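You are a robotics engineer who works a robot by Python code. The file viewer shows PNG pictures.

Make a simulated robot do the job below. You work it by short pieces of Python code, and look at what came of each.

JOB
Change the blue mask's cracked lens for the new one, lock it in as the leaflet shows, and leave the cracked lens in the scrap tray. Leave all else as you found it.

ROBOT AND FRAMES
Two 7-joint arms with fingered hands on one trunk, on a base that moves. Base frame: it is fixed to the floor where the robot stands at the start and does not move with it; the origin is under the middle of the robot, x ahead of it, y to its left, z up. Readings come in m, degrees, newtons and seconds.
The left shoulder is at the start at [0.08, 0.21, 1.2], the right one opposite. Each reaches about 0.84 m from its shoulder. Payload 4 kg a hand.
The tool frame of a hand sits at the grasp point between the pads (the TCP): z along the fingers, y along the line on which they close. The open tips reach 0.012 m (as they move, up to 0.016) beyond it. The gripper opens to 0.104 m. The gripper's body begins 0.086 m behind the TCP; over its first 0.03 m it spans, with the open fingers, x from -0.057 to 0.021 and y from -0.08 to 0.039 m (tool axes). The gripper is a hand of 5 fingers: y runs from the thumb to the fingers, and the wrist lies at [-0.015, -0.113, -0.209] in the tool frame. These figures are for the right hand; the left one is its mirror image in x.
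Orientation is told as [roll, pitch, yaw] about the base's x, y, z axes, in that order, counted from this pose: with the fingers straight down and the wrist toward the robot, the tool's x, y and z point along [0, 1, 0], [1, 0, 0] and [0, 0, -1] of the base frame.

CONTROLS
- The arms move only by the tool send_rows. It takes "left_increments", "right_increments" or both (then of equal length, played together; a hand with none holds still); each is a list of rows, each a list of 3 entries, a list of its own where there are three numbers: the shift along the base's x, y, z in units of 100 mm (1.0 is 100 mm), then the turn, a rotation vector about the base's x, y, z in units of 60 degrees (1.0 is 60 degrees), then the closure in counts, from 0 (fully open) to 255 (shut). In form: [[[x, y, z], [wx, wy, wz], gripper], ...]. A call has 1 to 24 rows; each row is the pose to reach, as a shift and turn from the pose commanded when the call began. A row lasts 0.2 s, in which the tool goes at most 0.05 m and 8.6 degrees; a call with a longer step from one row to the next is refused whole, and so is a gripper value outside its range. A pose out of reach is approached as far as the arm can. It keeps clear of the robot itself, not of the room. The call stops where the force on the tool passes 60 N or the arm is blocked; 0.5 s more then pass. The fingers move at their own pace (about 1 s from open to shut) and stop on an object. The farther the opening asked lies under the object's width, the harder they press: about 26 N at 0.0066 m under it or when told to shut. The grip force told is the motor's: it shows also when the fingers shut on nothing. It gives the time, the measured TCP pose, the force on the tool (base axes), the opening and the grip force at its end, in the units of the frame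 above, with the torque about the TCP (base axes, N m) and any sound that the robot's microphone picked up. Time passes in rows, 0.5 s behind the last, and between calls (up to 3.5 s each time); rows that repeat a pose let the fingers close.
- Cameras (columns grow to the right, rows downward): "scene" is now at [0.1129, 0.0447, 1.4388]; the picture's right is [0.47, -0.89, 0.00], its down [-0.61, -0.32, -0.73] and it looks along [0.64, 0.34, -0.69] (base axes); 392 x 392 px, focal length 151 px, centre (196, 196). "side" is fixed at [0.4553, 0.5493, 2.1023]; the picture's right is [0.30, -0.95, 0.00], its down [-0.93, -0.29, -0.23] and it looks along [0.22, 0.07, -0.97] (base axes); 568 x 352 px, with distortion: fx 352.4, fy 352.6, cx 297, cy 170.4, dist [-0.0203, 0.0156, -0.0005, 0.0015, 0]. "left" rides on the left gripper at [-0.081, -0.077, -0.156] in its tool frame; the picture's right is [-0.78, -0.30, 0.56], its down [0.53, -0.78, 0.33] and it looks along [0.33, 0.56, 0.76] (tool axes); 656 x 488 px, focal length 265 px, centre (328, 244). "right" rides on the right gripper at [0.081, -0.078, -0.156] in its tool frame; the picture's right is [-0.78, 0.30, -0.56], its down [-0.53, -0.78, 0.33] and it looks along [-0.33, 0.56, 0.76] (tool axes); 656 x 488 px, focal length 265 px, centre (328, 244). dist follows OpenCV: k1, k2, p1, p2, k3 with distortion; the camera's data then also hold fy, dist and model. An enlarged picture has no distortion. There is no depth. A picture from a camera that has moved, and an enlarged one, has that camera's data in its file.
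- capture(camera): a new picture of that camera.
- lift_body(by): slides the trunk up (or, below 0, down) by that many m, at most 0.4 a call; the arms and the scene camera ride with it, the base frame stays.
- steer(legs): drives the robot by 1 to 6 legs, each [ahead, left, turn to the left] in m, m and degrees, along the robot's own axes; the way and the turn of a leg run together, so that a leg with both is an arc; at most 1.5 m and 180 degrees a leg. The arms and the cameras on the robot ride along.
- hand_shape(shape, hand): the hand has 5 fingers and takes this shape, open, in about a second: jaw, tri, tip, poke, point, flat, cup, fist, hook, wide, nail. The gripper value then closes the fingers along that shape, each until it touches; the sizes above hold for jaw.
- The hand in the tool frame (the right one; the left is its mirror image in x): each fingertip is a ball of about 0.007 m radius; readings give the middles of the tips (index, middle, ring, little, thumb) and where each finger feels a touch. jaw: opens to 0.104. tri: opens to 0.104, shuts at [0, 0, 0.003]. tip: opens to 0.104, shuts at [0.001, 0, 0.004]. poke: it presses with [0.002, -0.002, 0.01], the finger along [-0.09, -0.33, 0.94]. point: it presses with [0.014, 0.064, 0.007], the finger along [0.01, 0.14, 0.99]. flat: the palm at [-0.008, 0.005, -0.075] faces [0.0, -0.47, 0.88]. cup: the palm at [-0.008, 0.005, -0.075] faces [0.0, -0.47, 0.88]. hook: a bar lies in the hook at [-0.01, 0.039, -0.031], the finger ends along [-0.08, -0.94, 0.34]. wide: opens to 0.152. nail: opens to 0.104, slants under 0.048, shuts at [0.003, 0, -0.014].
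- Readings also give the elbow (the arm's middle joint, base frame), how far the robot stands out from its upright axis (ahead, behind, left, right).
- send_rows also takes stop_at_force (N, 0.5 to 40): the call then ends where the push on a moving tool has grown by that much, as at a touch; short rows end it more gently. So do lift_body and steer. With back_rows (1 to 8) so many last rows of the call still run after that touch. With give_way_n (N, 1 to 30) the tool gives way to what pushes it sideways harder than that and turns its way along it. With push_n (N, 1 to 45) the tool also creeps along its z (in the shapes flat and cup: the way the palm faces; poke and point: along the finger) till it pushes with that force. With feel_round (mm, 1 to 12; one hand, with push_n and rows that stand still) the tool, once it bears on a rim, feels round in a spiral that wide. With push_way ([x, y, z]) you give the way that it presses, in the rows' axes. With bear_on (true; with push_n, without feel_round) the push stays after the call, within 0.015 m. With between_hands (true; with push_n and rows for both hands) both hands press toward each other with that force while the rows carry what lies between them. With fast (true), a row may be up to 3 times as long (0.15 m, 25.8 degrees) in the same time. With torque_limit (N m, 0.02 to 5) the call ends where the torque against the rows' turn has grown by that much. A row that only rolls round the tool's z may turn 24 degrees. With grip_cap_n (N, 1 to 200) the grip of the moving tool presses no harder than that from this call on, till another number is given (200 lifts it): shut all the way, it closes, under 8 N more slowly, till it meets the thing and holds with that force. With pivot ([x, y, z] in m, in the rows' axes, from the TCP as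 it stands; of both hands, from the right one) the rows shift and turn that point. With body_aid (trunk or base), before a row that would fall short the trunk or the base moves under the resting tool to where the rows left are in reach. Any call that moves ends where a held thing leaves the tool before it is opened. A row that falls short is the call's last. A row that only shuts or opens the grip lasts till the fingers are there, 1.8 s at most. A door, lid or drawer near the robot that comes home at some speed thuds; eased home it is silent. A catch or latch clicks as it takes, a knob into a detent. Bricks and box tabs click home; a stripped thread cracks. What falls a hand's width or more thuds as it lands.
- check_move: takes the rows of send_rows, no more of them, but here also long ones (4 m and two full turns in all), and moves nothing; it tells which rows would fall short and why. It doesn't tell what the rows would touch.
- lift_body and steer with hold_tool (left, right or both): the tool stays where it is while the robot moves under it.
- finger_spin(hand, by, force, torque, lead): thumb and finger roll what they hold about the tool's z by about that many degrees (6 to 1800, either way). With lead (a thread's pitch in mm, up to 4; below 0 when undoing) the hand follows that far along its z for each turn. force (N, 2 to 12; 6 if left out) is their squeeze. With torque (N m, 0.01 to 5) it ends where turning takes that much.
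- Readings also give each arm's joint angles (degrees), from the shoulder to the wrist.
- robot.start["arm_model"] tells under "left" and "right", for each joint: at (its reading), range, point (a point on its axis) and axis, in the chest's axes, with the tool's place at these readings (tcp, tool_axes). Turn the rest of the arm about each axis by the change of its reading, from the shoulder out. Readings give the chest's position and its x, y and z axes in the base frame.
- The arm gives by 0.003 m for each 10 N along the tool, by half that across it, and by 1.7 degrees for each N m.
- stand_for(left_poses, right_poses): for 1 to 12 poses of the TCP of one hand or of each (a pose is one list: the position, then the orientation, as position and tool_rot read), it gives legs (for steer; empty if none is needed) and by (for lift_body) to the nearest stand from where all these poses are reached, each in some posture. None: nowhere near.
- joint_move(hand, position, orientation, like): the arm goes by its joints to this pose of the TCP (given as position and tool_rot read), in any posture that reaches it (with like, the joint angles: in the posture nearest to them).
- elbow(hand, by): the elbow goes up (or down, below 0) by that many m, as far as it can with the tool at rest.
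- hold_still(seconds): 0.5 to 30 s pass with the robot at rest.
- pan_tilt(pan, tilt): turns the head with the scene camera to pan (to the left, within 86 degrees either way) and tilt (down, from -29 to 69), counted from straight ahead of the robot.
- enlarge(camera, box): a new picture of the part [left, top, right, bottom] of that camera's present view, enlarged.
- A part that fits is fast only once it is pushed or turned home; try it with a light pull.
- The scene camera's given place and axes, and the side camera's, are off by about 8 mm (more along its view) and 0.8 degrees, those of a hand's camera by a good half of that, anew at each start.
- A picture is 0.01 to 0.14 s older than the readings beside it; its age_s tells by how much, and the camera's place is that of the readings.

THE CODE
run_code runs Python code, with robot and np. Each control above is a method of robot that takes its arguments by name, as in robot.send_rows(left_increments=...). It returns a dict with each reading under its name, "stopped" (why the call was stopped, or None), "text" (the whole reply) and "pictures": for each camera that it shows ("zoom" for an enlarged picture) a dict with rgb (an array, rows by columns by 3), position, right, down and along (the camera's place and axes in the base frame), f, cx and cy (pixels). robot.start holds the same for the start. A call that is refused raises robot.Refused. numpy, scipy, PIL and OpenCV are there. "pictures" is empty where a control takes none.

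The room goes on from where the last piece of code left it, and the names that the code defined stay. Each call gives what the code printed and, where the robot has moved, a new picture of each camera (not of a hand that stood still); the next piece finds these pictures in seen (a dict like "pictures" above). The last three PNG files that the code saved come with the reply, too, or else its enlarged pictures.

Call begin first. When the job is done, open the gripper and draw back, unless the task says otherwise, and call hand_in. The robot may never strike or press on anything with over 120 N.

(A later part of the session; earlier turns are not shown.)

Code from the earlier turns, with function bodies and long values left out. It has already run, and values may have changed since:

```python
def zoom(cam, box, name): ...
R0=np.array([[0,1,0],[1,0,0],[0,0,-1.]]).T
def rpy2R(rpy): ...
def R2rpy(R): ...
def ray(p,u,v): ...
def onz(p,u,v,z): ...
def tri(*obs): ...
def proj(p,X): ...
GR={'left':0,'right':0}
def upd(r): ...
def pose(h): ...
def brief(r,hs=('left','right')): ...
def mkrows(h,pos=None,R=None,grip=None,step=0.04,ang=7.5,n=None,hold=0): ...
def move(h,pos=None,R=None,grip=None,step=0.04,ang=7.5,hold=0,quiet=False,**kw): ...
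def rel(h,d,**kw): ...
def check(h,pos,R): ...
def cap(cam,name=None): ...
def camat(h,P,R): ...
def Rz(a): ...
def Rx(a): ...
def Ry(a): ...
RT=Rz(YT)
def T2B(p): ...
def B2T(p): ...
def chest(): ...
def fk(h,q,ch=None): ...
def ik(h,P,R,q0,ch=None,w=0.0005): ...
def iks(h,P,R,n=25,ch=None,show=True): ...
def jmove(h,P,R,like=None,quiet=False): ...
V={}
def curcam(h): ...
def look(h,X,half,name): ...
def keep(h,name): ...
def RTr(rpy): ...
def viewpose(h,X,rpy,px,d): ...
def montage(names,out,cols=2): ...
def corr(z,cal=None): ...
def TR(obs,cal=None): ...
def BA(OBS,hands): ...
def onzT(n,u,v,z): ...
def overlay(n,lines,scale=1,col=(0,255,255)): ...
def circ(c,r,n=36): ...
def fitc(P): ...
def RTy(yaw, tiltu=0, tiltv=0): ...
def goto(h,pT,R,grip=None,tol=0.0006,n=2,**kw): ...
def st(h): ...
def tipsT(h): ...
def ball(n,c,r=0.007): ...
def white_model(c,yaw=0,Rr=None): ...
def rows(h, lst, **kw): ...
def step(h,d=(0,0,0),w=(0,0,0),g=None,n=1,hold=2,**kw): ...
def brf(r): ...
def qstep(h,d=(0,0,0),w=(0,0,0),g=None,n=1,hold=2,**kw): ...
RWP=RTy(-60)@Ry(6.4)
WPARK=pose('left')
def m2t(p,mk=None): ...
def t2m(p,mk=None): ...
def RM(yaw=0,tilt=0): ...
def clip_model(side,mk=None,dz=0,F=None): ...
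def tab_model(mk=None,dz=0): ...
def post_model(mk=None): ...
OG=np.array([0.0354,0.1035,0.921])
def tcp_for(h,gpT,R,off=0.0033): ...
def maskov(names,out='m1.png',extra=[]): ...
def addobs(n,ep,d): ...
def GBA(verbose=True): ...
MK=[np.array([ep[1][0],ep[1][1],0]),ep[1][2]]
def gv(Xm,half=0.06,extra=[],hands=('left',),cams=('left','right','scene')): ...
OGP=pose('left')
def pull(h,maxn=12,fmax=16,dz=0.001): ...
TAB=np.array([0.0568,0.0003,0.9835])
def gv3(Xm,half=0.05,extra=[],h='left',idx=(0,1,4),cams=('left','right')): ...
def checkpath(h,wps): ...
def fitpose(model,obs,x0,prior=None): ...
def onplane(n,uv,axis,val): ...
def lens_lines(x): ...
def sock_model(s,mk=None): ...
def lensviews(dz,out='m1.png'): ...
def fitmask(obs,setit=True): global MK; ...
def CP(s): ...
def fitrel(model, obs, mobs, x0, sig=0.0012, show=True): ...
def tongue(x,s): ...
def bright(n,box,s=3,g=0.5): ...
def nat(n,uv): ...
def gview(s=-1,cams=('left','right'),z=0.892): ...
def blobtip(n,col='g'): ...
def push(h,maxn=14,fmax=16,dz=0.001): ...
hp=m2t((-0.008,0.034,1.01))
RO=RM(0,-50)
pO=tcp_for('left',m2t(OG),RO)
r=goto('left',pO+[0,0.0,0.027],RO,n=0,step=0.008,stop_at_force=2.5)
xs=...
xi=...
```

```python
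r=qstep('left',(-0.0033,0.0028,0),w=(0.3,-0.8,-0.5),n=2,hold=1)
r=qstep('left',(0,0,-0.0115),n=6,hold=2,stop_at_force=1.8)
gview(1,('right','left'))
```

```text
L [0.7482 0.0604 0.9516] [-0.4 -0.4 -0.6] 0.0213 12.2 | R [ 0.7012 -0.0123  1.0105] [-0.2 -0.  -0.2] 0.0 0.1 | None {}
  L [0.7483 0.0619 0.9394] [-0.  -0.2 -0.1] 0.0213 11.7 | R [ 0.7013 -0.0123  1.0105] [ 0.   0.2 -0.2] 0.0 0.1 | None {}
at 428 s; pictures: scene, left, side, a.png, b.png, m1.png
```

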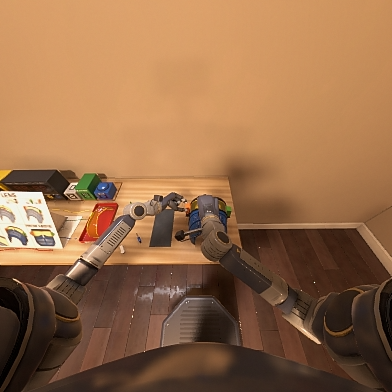

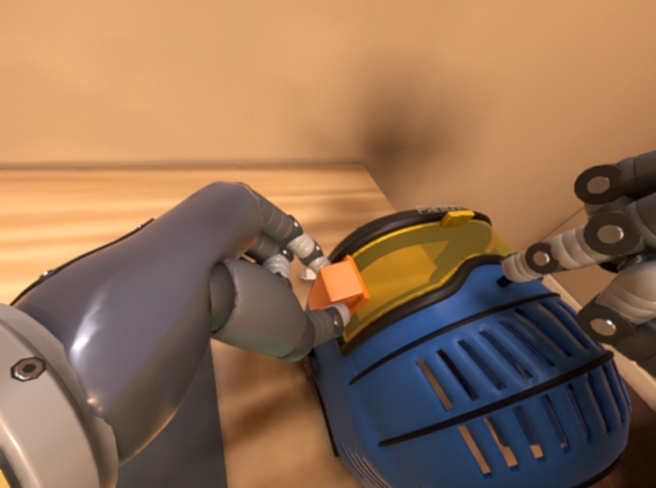

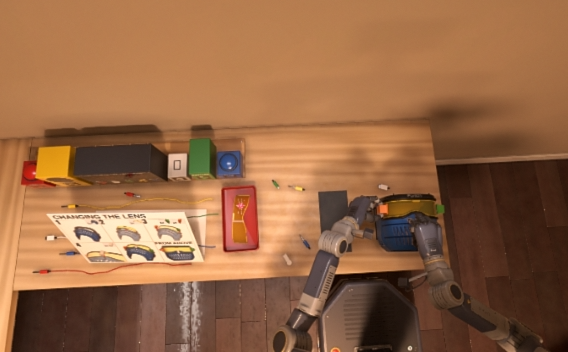

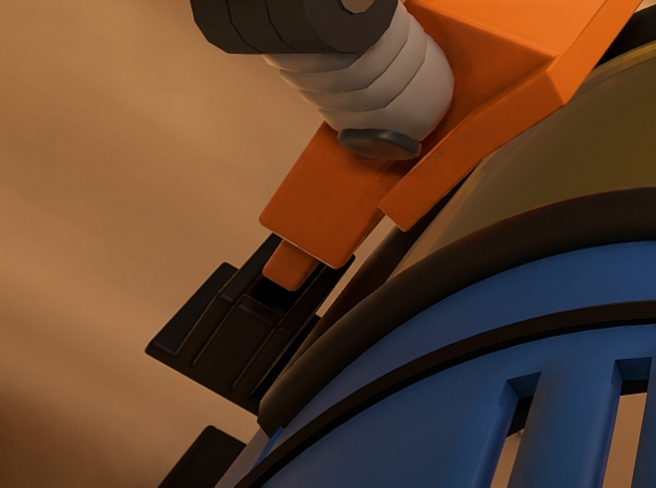

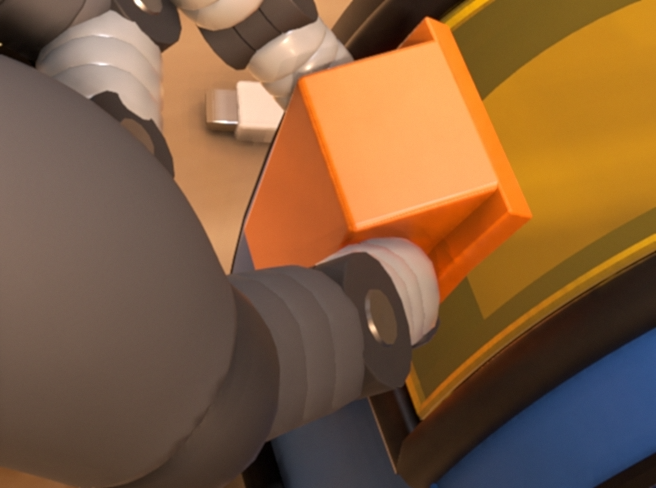

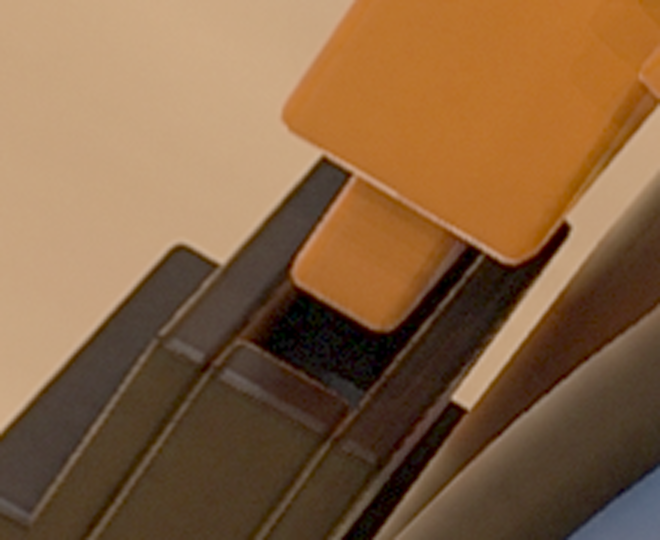

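```python
r=qstep('left',(0,-0.0003,-0.002),hold=1)
r=qstep('left',(0,0,-0.0075),n=10,hold=1,stop_at_force=2)
r=qstep('left',hold=2)
gview(1,('right','left'))
```

```text
L [0.7475 0.0614 0.9377] [ 0.7  0.5 -0.5] 0.0213 12.4 | R [ 0.7012 -0.0124  1.0105] [-0.1 -0.1 -0.6] 0.0 0.0 | None {}
  L [0.7474 0.061  0.9309] [ 0.2 -0.2  0.5] 0.0213 11.9 | R [ 0.7012 -0.0124  1.0105] [0.3 0.7 0.4] 0.0 0.0 | None {}
  L [0.7473 0.061  0.9311] [ 0.4 -0.   0.2] 0.0213 11.7 | R [ 0.7012 -0.0124  1.0105] [-0.3 -0.1 -0.3] 0.0 0.1 | None {}
at 432 s; pictures: scene, left, side, a.png, b.png, m1.png
```

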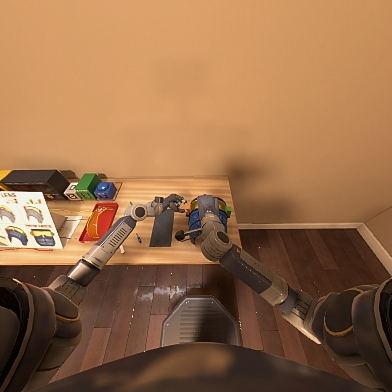

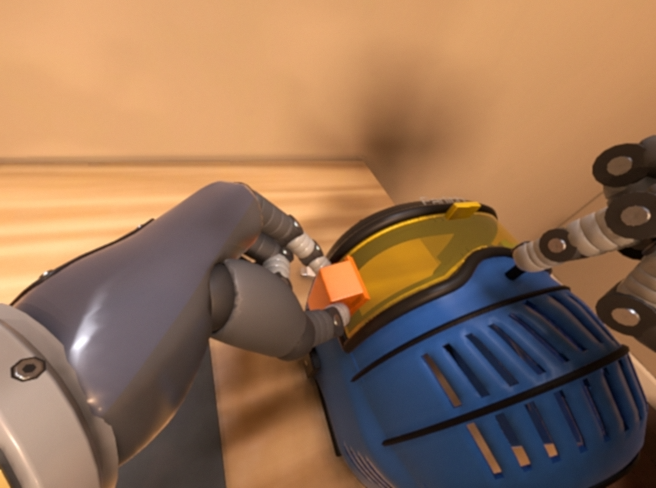

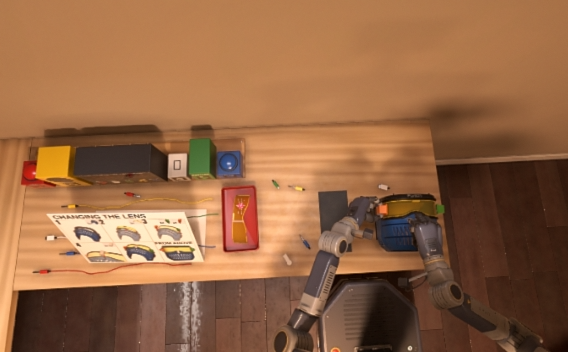

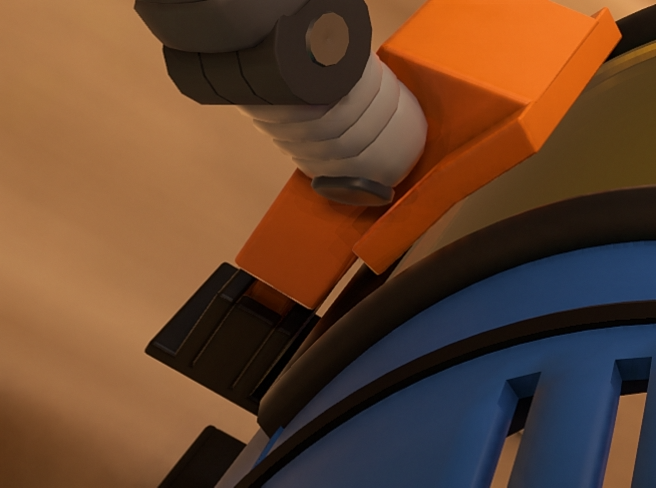

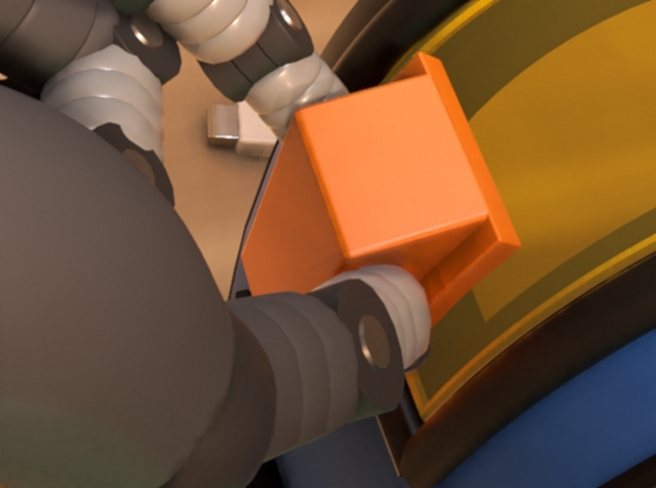

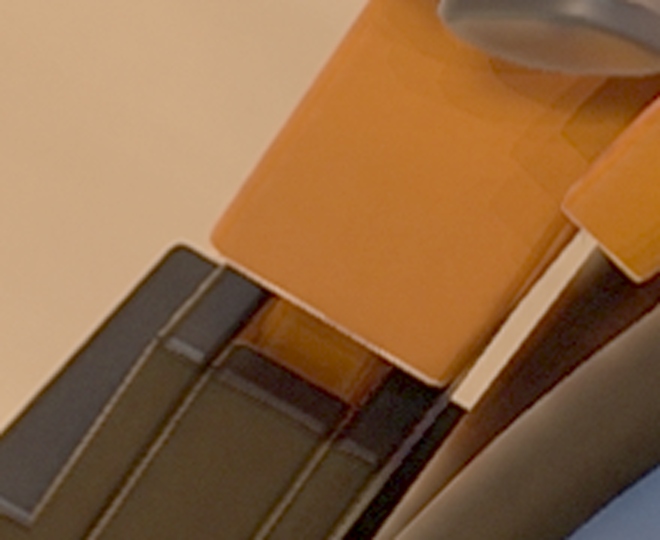

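```python
r=qstep('left',(0,0,-0.003),n=3,hold=1)
r=qstep('left',g=255,grip_cap_n=18,hold=2)
r=push('left',fmax=12)
gview(1,('right','left'))
```

```text
L [0.7471 0.0599 0.927 ] [-0.1 -0.3 -0.2] 0.0213 11.8 | R [ 0.7013 -0.0123  1.0105] [ 0.8 -0.1  0.3] 0.0 0.1 | None {}
  L [0.7474 0.0599 0.9271] [ 0.2  0.  -0.4] 0.0209 18.5 | R [ 0.7014 -0.0124  1.0104] [-0.   0.1 -0.2] 0.0 0.0 | None {}
  L [0.7479 0.0606 0.925 ] [ 1.2 -0.4  0.1] 0.0212 18.3 | R [ 0.7014 -0.0124  1.0104] [-0.3 -0.3 -0. ] 0.0 0.1 | None {}
  L [0.748  0.0605 0.9249] [0.6 0.2 0.2] 0.0212 18.3 | R [ 0.7014 -0.0124  1.0105] [-0.4 -0.7  0.2] 0.0 0.0 | None {}
  L [0.7475 0.0601 0.9237] [ 0.5 -0.2  0.2] 0.0212 18.2 | R [ 0.7013 -0.0125  1.0105] [-0.1  0.  -0.3] 0.0 0.1 | None {}
  L [0.7475 0.0605 0.9236] [ 0.5  0.1 -0.1] 0.0208 17.7 | R [ 0.7012 -0.0124  1.0105] [ 0.1 -0.6  0.4] 0.0 0.1 | None {}
  L [0.7477 0.0598 0.923 ] [ 0.5 -0.1  0.7] 0.0212 17.9 | R [ 0.7012 -0.0124  1.0105] [-0.1 -0.1  0.2] 0.0 0.0 | None {}
  L [0.748  0.0603 0.9228] [ 0.6 -0.5  1.9] 0.0212 18.0 | R [ 0.7012 -0.0118  1.0113] [-0.   0.3 -0.3] 0.0 0.1 | None {}
  L [0.748  0.0596 0.9228] [ 1.8 -2.   4.9] 0.0212 17.4 | R [ 0.7013 -0.0122  1.0112] [-0.1  0.2  0.2] 0.0 0.0 | None {'heard': 'snap'}
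   + heard : snap
pushed 0.007
at 438 s; pictures: scene, left, side, a.png, b.png, m1.png
```

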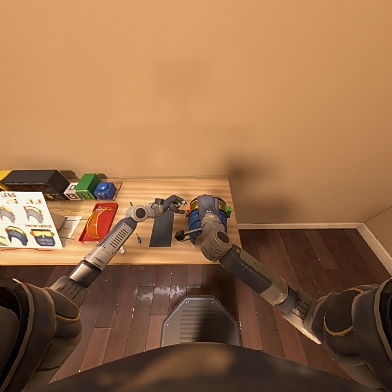

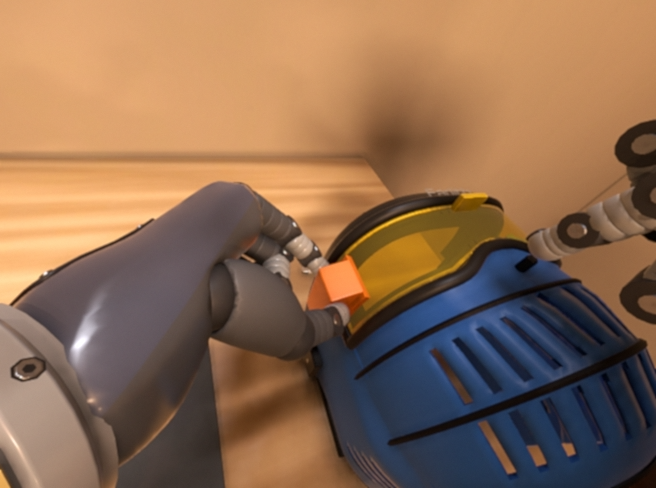

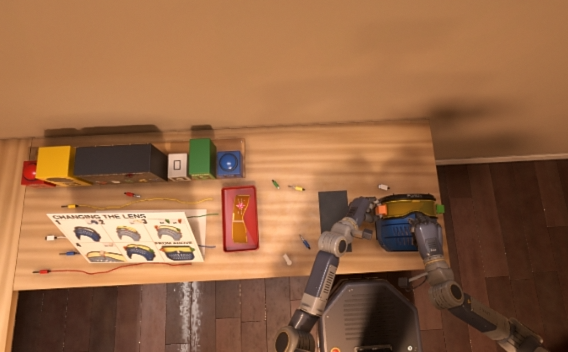

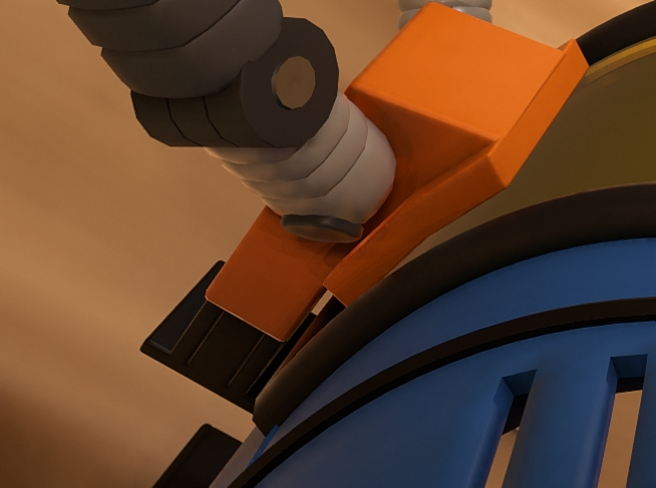

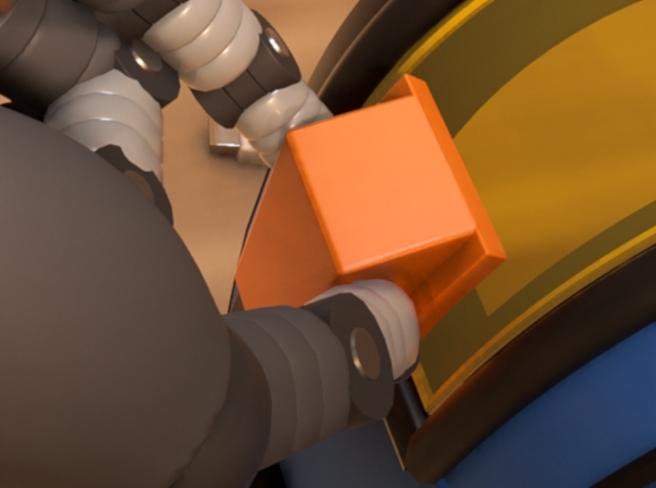

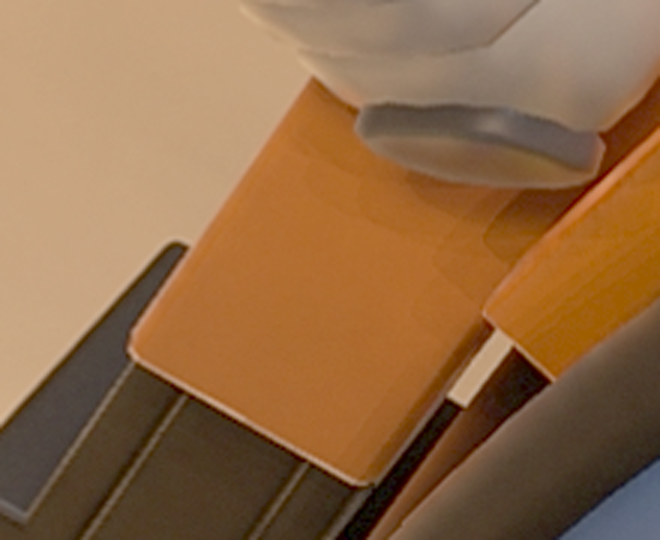

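```python
tot=0
for i in range(6):
    r=qstep('left',(0,0,0.001),hold=3); tot+=0.001
    if r['left_mean force'][2]<-1.6 or 'heard' in r: break
look('right',T2B(m2t((0.035,0.104,0.892))),0.035,'e')
r=qstep('left',(0,0,-0.0015),hold=2)
r=rows('left',[((0,0,0),(0,0,0),g) for g in (205,195,180,165,150,140,140)])
r=qstep('left',-B2T(pose('left')[1][:,2])*0.06,n=5,hold=1)
look('right',T2B(m2t((0.035,0.104,0.905))),0.05,'fo_r'); look('left',T2B(m2t((0.035,0.104,0.91))),0.055,'fo_l'); look('left',T2B(m2t((0.02,0.0,0.975))),0.055,'fp_l')
montage(['e','fo_r',overlay('fo_l',clip_model(1)),overlay('fp_l',tab_model()+post_model())],'m1.png')
```

```text
L [0.7464 0.0605 0.9209] [ 1.5 -1.6  2.9] 0.0212 18.0 | R [ 0.7012 -0.012   1.0113] [-0.2  0.3 -0.1] 0.0 0.1 | None {}
  L [0.746  0.0607 0.9213] [ 1.2 -1.   0.8] 0.0209 17.3 | R [ 0.7013 -0.0118  1.0113] [0.5 0.1 0. ] 0.0 0.1 | None {}
  L [0.7461 0.0607 0.9213] [ 0.8 -1.3  0. ] 0.0209 18.1 | R [ 0.7012 -0.0119  1.0113] [ 0.1 -0.1  0. ] 0.0 0.1 | None {}
  L [0.7476 0.0601 0.9223] [ 0.2 -1.1 -2.4] 0.0206 18.0 | R [ 0.7014 -0.0117  1.0113] [ 0.  -0.2 -0.1] 0.0 0.1 | None {}
  L [0.7469 0.0606 0.9224] [ 0.9 -0.5 -1.8] 0.0209 17.8 | R [ 0.7014 -0.0116  1.0112] [-0.1  0.1 -0.2] 0.0 0.1 | None {}
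left T [0.7467 0.0608 0.9229] rpyT [-50.1  -1.1  -3.5] F [ 0.2 -0.1 -0.3] Tq [-0.02  0.01 -0.03] open 0.046 gf 0.0 stop None q [59.1, 35.0, -86.0, 82.6, 74.5, -35.5, 15.0]
  L [0.7481 0.1084 0.9606] [-1.   0.6 -0.4] 0.046 0.0 | R [ 0.7012 -0.0114  1.0113] [-0.6  0.6 -0.8] 0.0 0.1 | None {}
at 447 s; pictures: scene, left, side, fo_l.png, fp_l.png, m1.png
```

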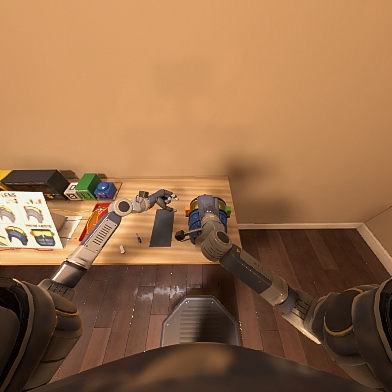

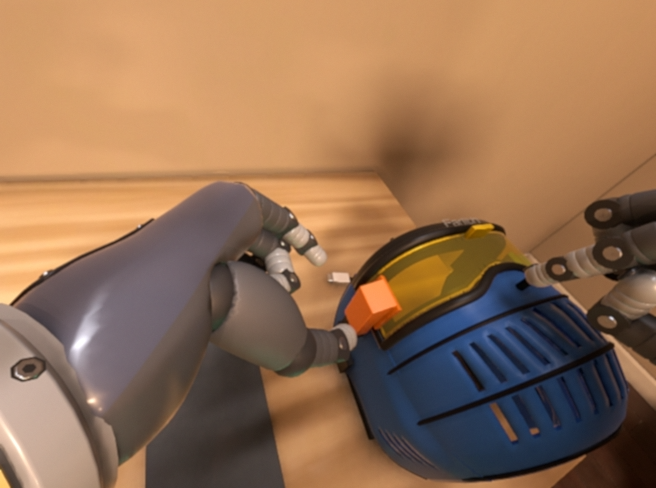

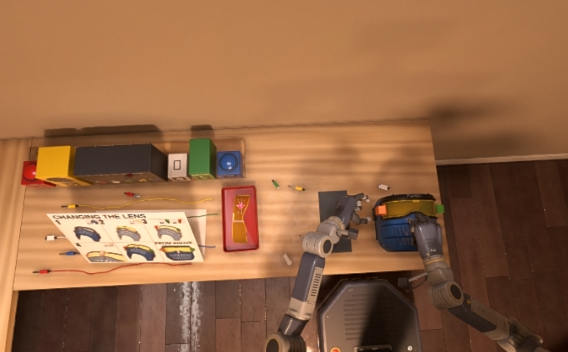

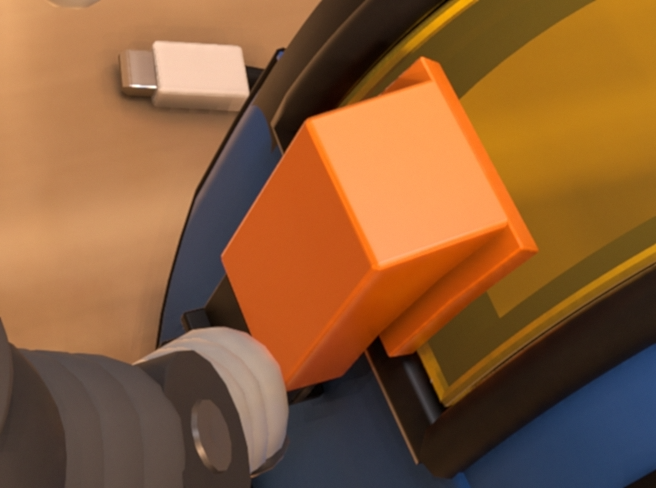

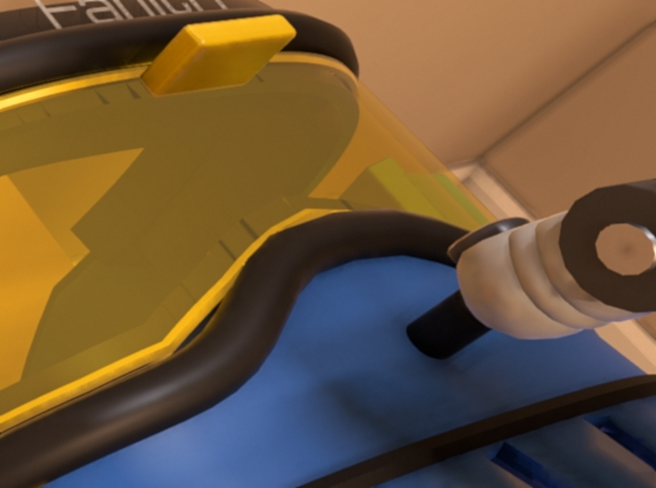

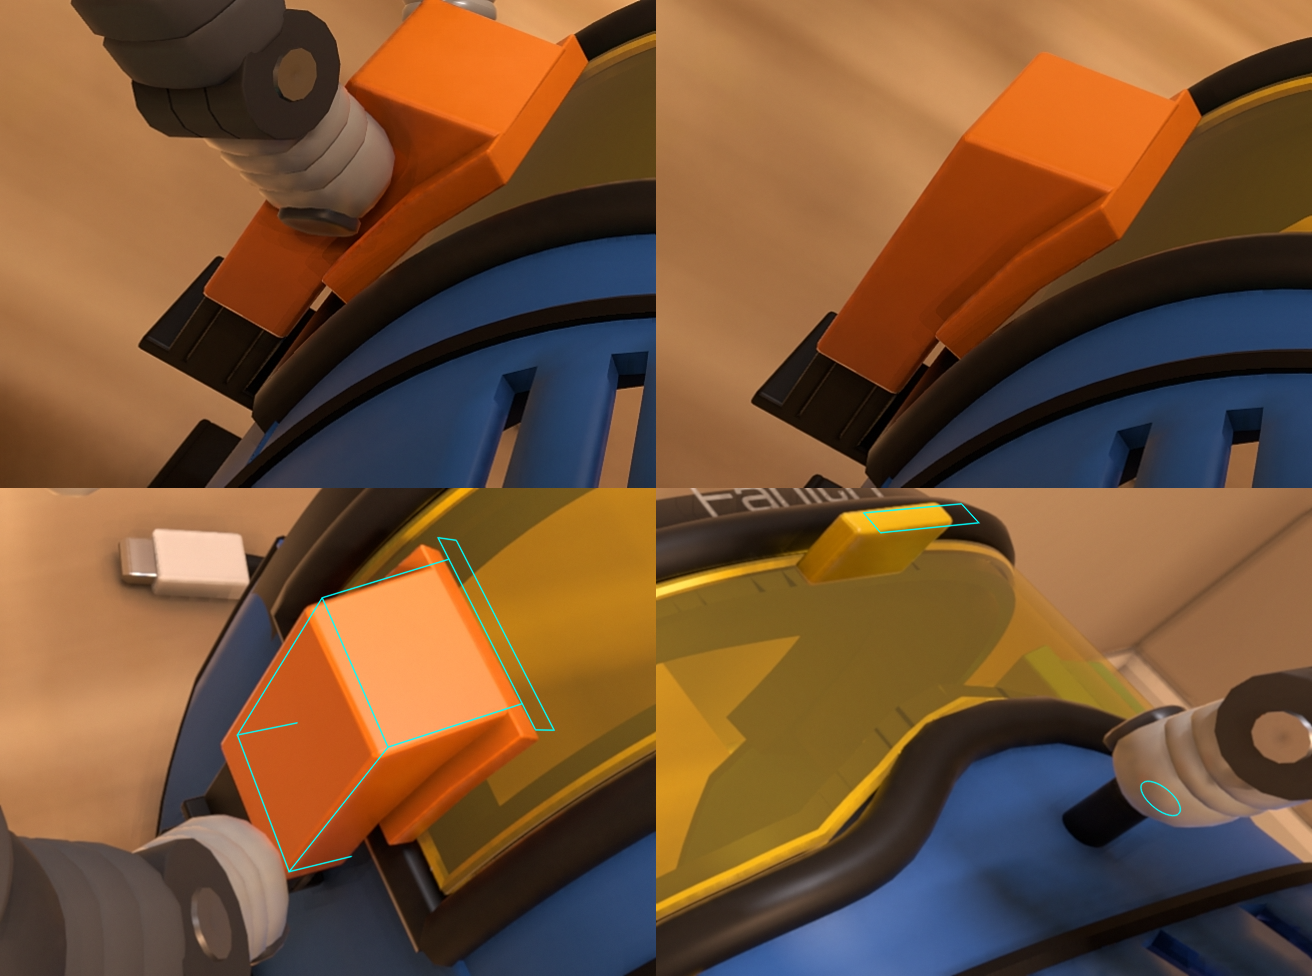

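```python
r=goto('right',(0.66,-0.12,1.05),RTr((0,-35,10)),n=0)
r=goto('right',(0.70,-0.26,0.99),RTr((0,-35,45)),n=0)
r=goto('left',(0.70,0.24,1.02),RTy(-30,-15),n=0,grip=180)
r=goto('left',(0.61,0.37,0.95),RTy(-58),n=0)
WPT=np.array([0.6017,0.3802,0.7925])
r=goto('left',WPT+[0,0,0.05],RWP,n=0,step=0.02)
look('left',WPARK[0],0.06,'a'); look('right',T2B(m2t((0.02,0,0.98))),0.05,'pp_r'); look('right',T2B(m2t((0.035,-0.104,0.91))),0.05,'pg_r')
montage(['wpark2','a',overlay('pp_r',tab_model()+post_model()),overlay('pg_r',clip_model(-1))],'m1.png')
```

```text
right T [ 0.6617 -0.1198  1.0506] rpyT [  0.4 -35.    9.6] F [0.1 0.4 0.1] Tq [-0.01  0.01  0.05] open 0.0 gf 0.1 stop None q [82.3, 44.7, -124.4, 131.6, -24.1, -55.9, 64.2]
right T [ 0.7007 -0.2615  0.9885] rpyT [ -0.2 -35.1  45.2] F [-0.3  0.   0.5] Tq [-0.    0.02  0.  ] open 0.0 gf 0.0 stop None q [87.2, 73.8, -116.8, 91.8, -11.8, 30.7, 70.6]
left T [0.7009 0.2409 1.0191] rpyT [-12.9  -7.5 -29.4] F [ 0.7 -0.1  0.8] Tq [-0.    0.02 -0.03] open 0.0296 gf 0.1 stop None q [77.6, 59.2, -82.8, 99.5, 82.1, -60.1, -12.8]
left T [0.6106 0.3694 0.9499] rpyT [ -0.4  -0.1 -58.1] F [0.2 0.2 0.4] Tq [0.02 0.02 0.  ] open 0.0296 gf 0.0 stop None q [93.5, 59.6, -88.0, 89.7, 93.4, -75.5, -66.7]
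left T [0.5999 0.3775 0.8427] rpyT [  6.8   0.1 -59.5] F [ 0.6 -0.2  0. ] Tq [-0.   -0.01  0.  ] open 0.0296 gf 0.0 stop None q [100.3, 48.4, -97.7, 82.3, 85.5, -64.3, -84.8]
at 456 s; pictures: scene, right, left, side, pp_r.png, pg_r.png, m1.png
```

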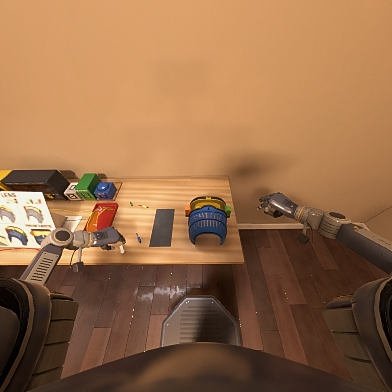

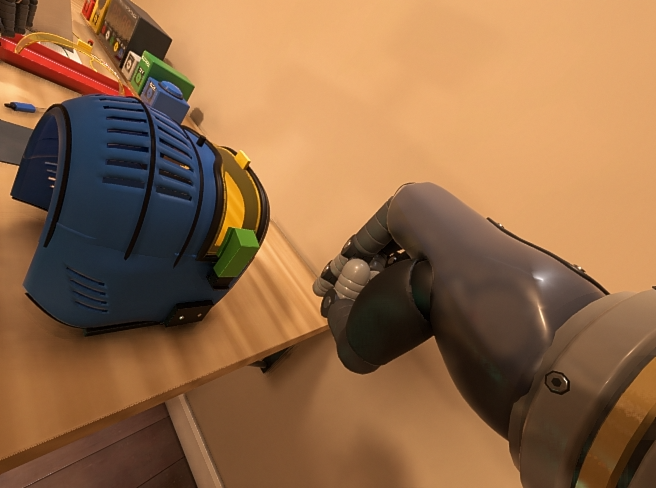

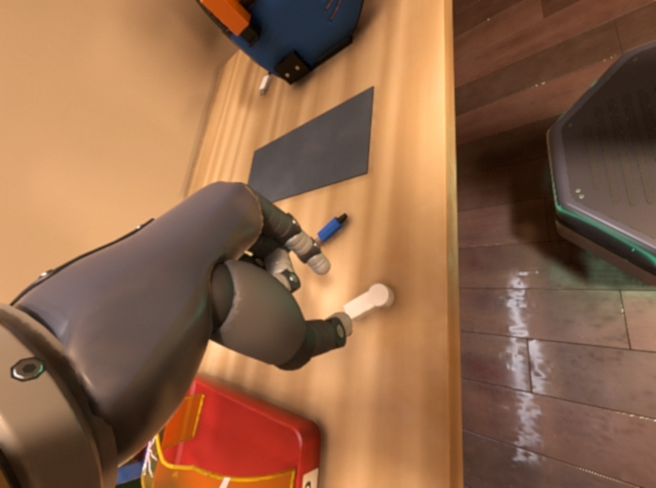

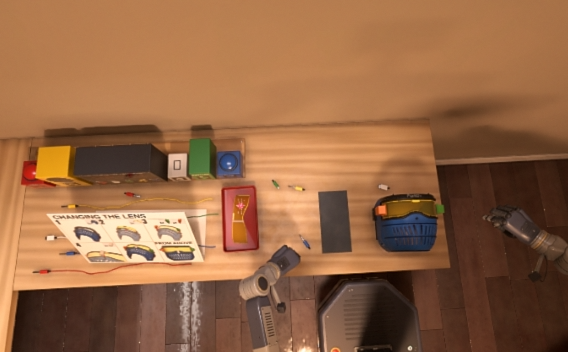

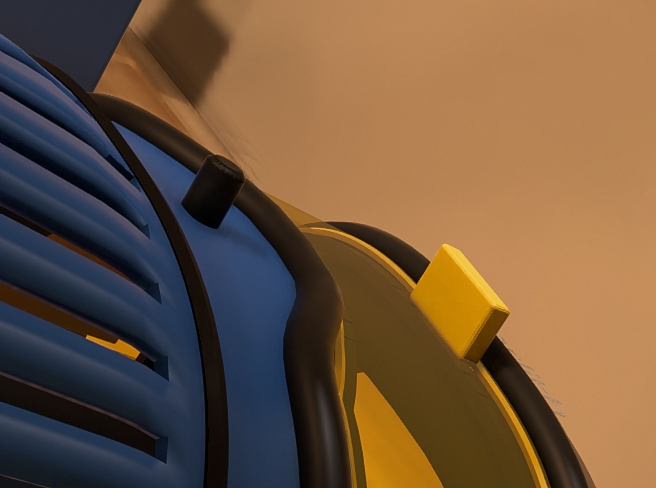

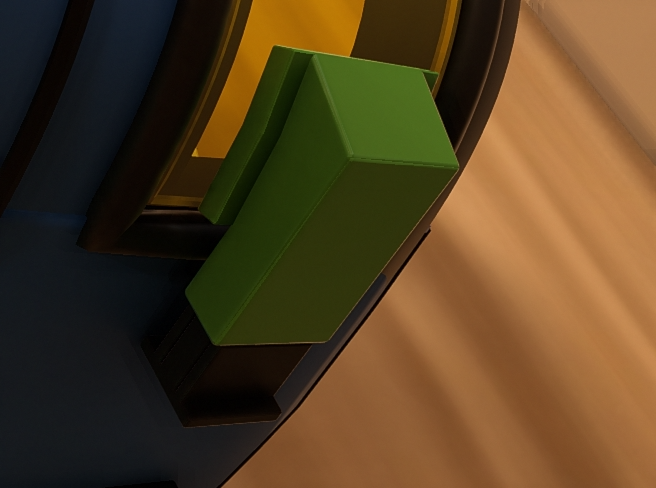

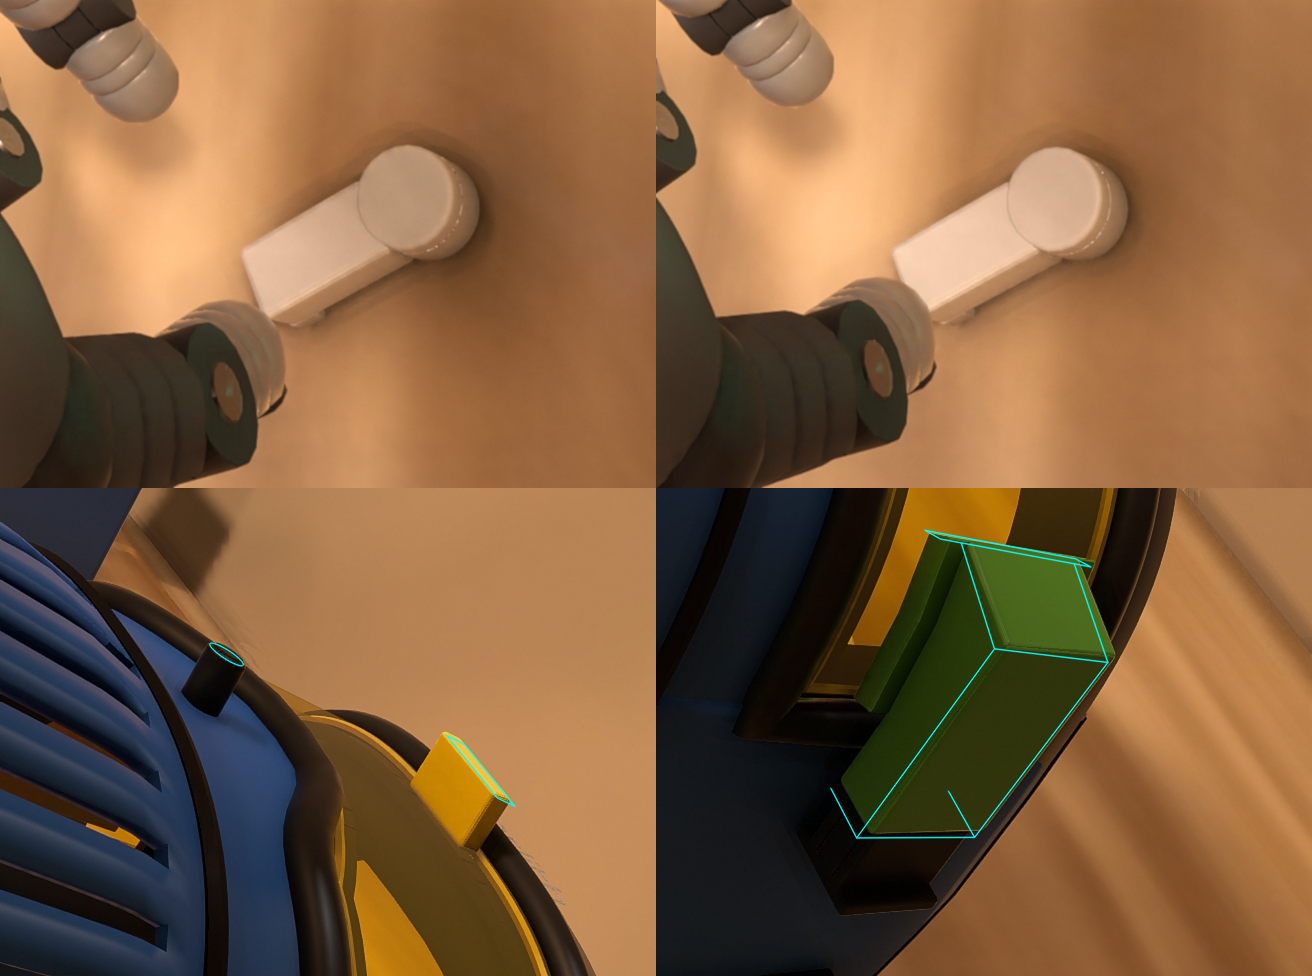

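```python
fitmask({'pp_r':dict(post=(227,166),t_nl=(443,243),t_fr=(510,313),t_nr=(494,308)),'pg_r':dict(g_on=(350,158),g_of=(459,167),g_in=(314,55),g_bon=(217,345),g_bof=(325,342)),'fo_l':dict(o_on=(376,268),o_of=(307,119),o_in=(508,225),o_bof=(221,258)),'fo_r':dict(o_on=(307,139),o_of=(384,51),o_bon=(161,349))})
r=qstep('left',(0.0003,0.0033,-0.035),n=4,hold=1)
r=qstep('left',(0,0,-0.0143),n=7,hold=2,stop_at_force=2.2)
look('left',WPARK[0],0.06,'a')
montage(['wpark1','a'],'m1.png')
print([(V[n]['cx'],V[n]['cy'],V[n]['f']) for n in ('wpark1','a')])
```

```text
mask [ 0.7082 -0.0441 -2.2323] [0.4 0.7 0.2 0.3 0.2 0.1 0.4 0.3 0.5 1.4 1.6 1.4 1.6 2.5 1.5 2.7]
  L [0.6004 0.382  0.8076] [-0.6  0.   0.4] 0.0296 0.0 | R [ 0.7011 -0.2593  0.9879] [-0.2 -0.7 -0.1] 0.0 0.2 | None {}
  L [0.6017 0.383  0.7948] [-0.2 -0.1 -0.4] 0.0296 0.2 | R [ 0.7011 -0.2594  0.9879] [-0.4  0.2  0. ] 0.0 0.0 | None {}
[(335.8, 50.8, 1035.3), (324.1, 63.0, 1043.7)]
at 459 s; pictures: scene, left, side, a.png, m1.png
```

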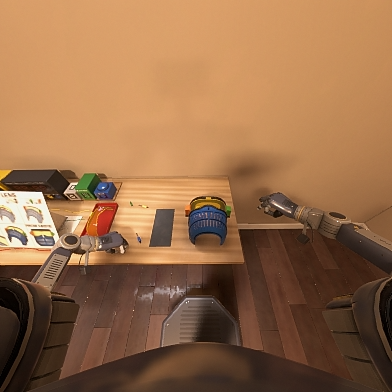

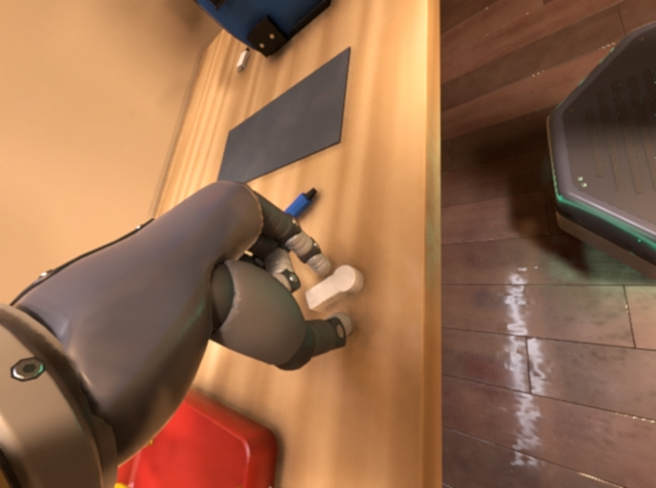

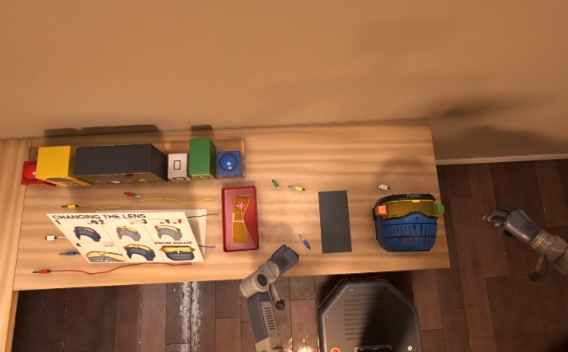

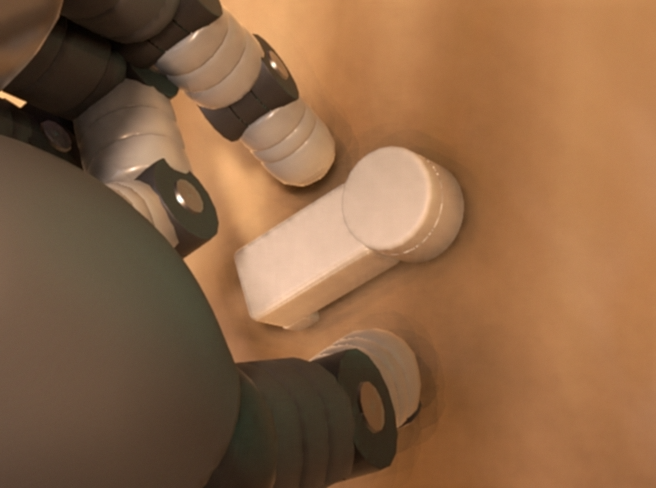

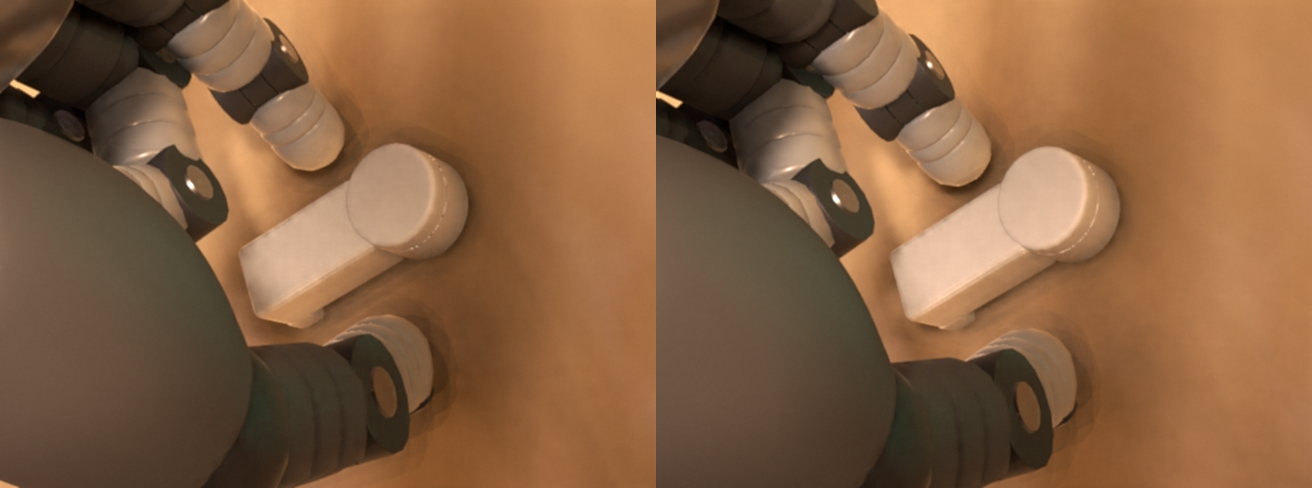

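```python
r=qstep('left',(0.0003,-0.0014,-0.0012),n=2,hold=2,stop_at_force=2.2)
r=qstep('left',g=255,grip_cap_n=5,hold=3); print(r.get('left_touch'))
r=qstep('left',g=255,grip_cap_n=12,hold=3); print(r.get('left_touch'),r['left_fingertips'])
look('left',pose('left')[0],0.06,'b')
r=qstep('left',(0,0,0.03),n=6,hold=2); print(r.get('left_touch'))
look('left',pose('left')[0],0.06,'c')
montage(['wpark0','b','c'],'m1.png')
```

```text
L [0.6011 0.382  0.7936] [ 0.3 -0.1 -0.3] 0.0296 0.0 | R [ 0.7011 -0.2594  0.9879] [-0.1  0.4  0.3] 0.0 0.0 | None {}
  L [0.6011 0.382  0.7936] [0.  0.  0.1] 0.0097 5.6 | R [ 0.7011 -0.2594  0.9879] [0.3 0.1 0. ] 0.0 0.0 | None {}
[[-0.0009, 0.005, 0.0035], None, None, None, [0.0006, -0.0086, 0.0032]]
  L [0.6011 0.382  0.7935] [-0.2 -0.1  0.3] 0.0099 12.4 | R [ 0.7011 -0.2594  0.9879] [ 0.  -0.2 -0. ] 0.0 0.1 | None {}
[[-0.0005, 0.0052, 0.0037], None, None, None, [0.0001, -0.0084, 0.0029]] [[-0.0012, 0.0091, 0.004], [0.0088, -0.0022, -0.058], [0.025, -0.0045, -0.066], [0.0374, -0.0056, -0.0706], [-0.0002, -0.0141, 0.0027]]
  L [0.6011 0.382  0.8233] [-0.3 -0.1  0. ] 0.0099 12.4 | R [ 0.7011 -0.2594  0.9879] [ 0.1 -0.1 -0.4] 0.0 0.0 | None {}
[[-0.0011, 0.005, 0.0036], None, None, None, [-0.0004, -0.0087, 0.0031]]
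at 465 s; pictures: scene, left, side, b.png, c.png, m1.png
```

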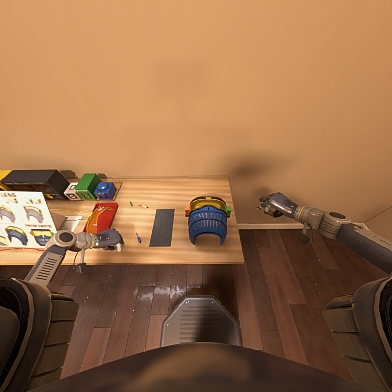

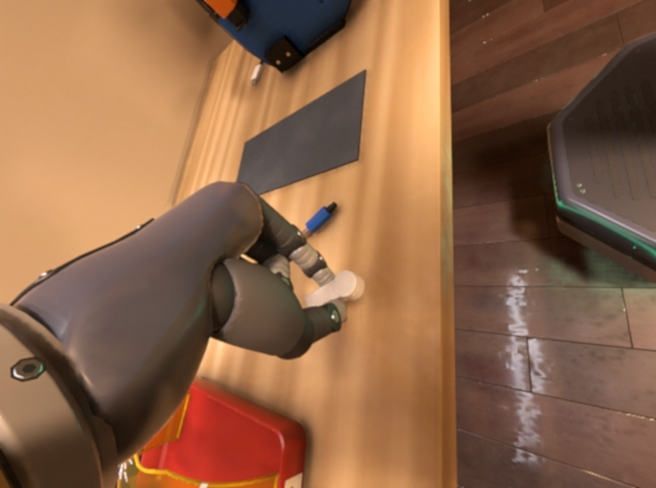

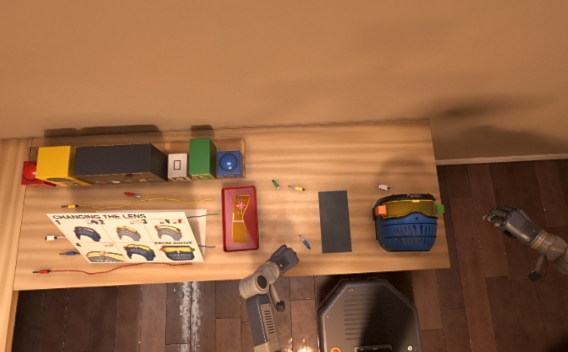

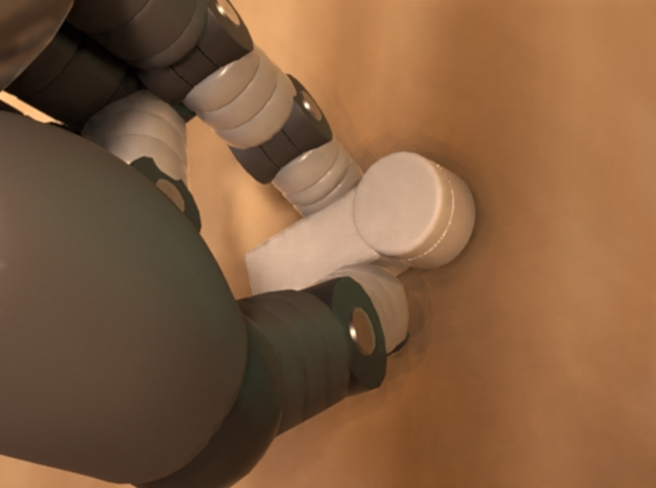

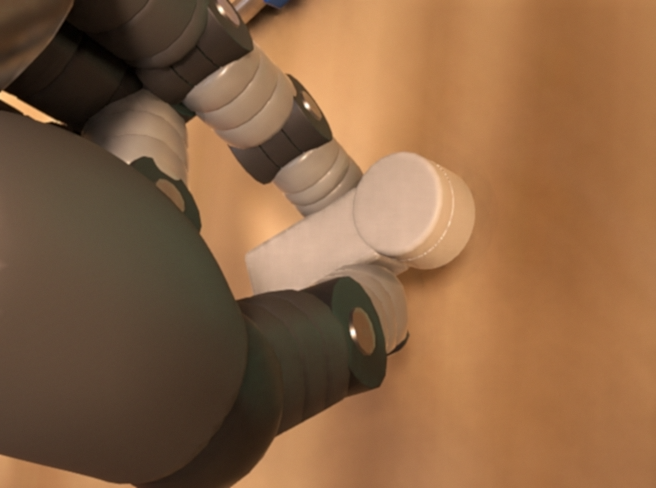

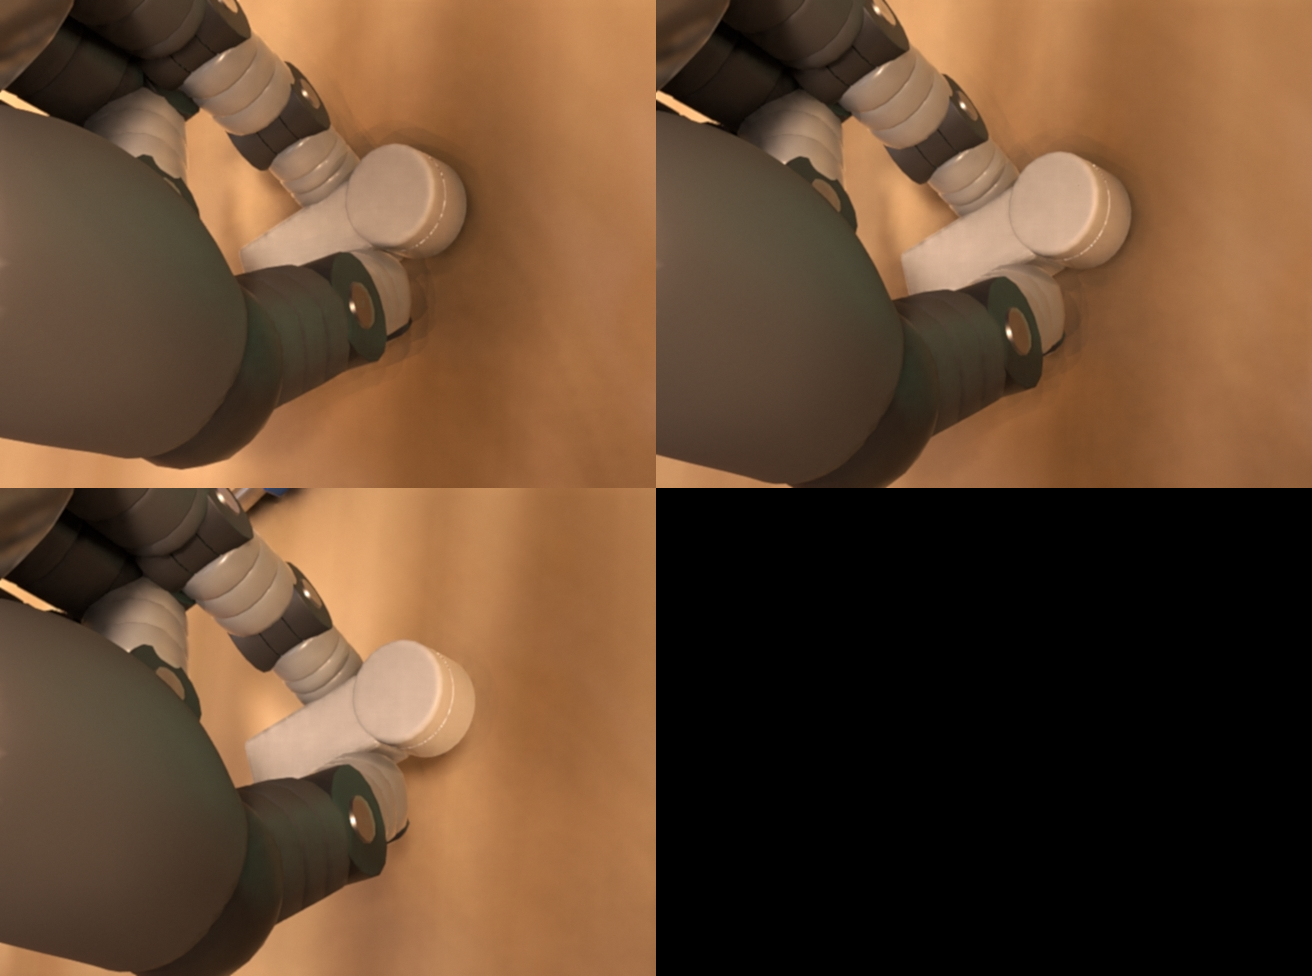

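```python
st('left'); st('right')
print(GR, MK, list(V.keys())[-30:])
```

```text
left T [0.6011 0.382  0.8233] rpyT [  6.7   0.1 -59.5] F [-0.3 -0.1  0. ] Tq [ 0.01 -0.   -0.01] open 0.0099 gf 12.4 stop None q [99.1, 46.9, -97.7, 78.4, 85.6, -63.1, -87.8]
   + left_touch : [[-0.0011, 0.005, 0.0036], None, None, None, [-0.0004, -0.0087, 0.0031]]
right T [ 0.7011 -0.2594  0.9879] rpyT [ -0.2 -35.1  45.2] F [ 0.1 -0.1 -0.4] Tq [0.02 0.02 0.03] open 0.0 gf 0.0 stop None q [87.1, 73.6, -116.8, 91.5, -11.9, 30.8, 70.5]
   + left_touch : [[-0.0011, 0.005, 0.0036], None, None, None, [-0.0004, -0.0087, 0.0031]]
{'left': 255, 'right': 0} [array([ 0.7082, -0.0441,  0.    ]), np.float64(-2.2322516633435656)] ['gs_r', 'tg_l', 'tg_r', 'lo6_r', 'lo6_l', 'lo20_r', 'lo20_l', 'lo50_r', 'lo50_l', 'inhand_old', 'nl1', 'nl1w', 'nl_pre', 'nl_g', 'nl_l', 'ln50_r', 'ln50_l', 'ln20_r', 'ln20_l', 'e', 'sk3', 'gi_l', 'gi_r', 'oi_r', 'oi_l', 'fo_r', 'fo_l', 'fp_l', 'pp_r', 'pg_r']
at 465 s; pictures: none, as the robot has not moved
```

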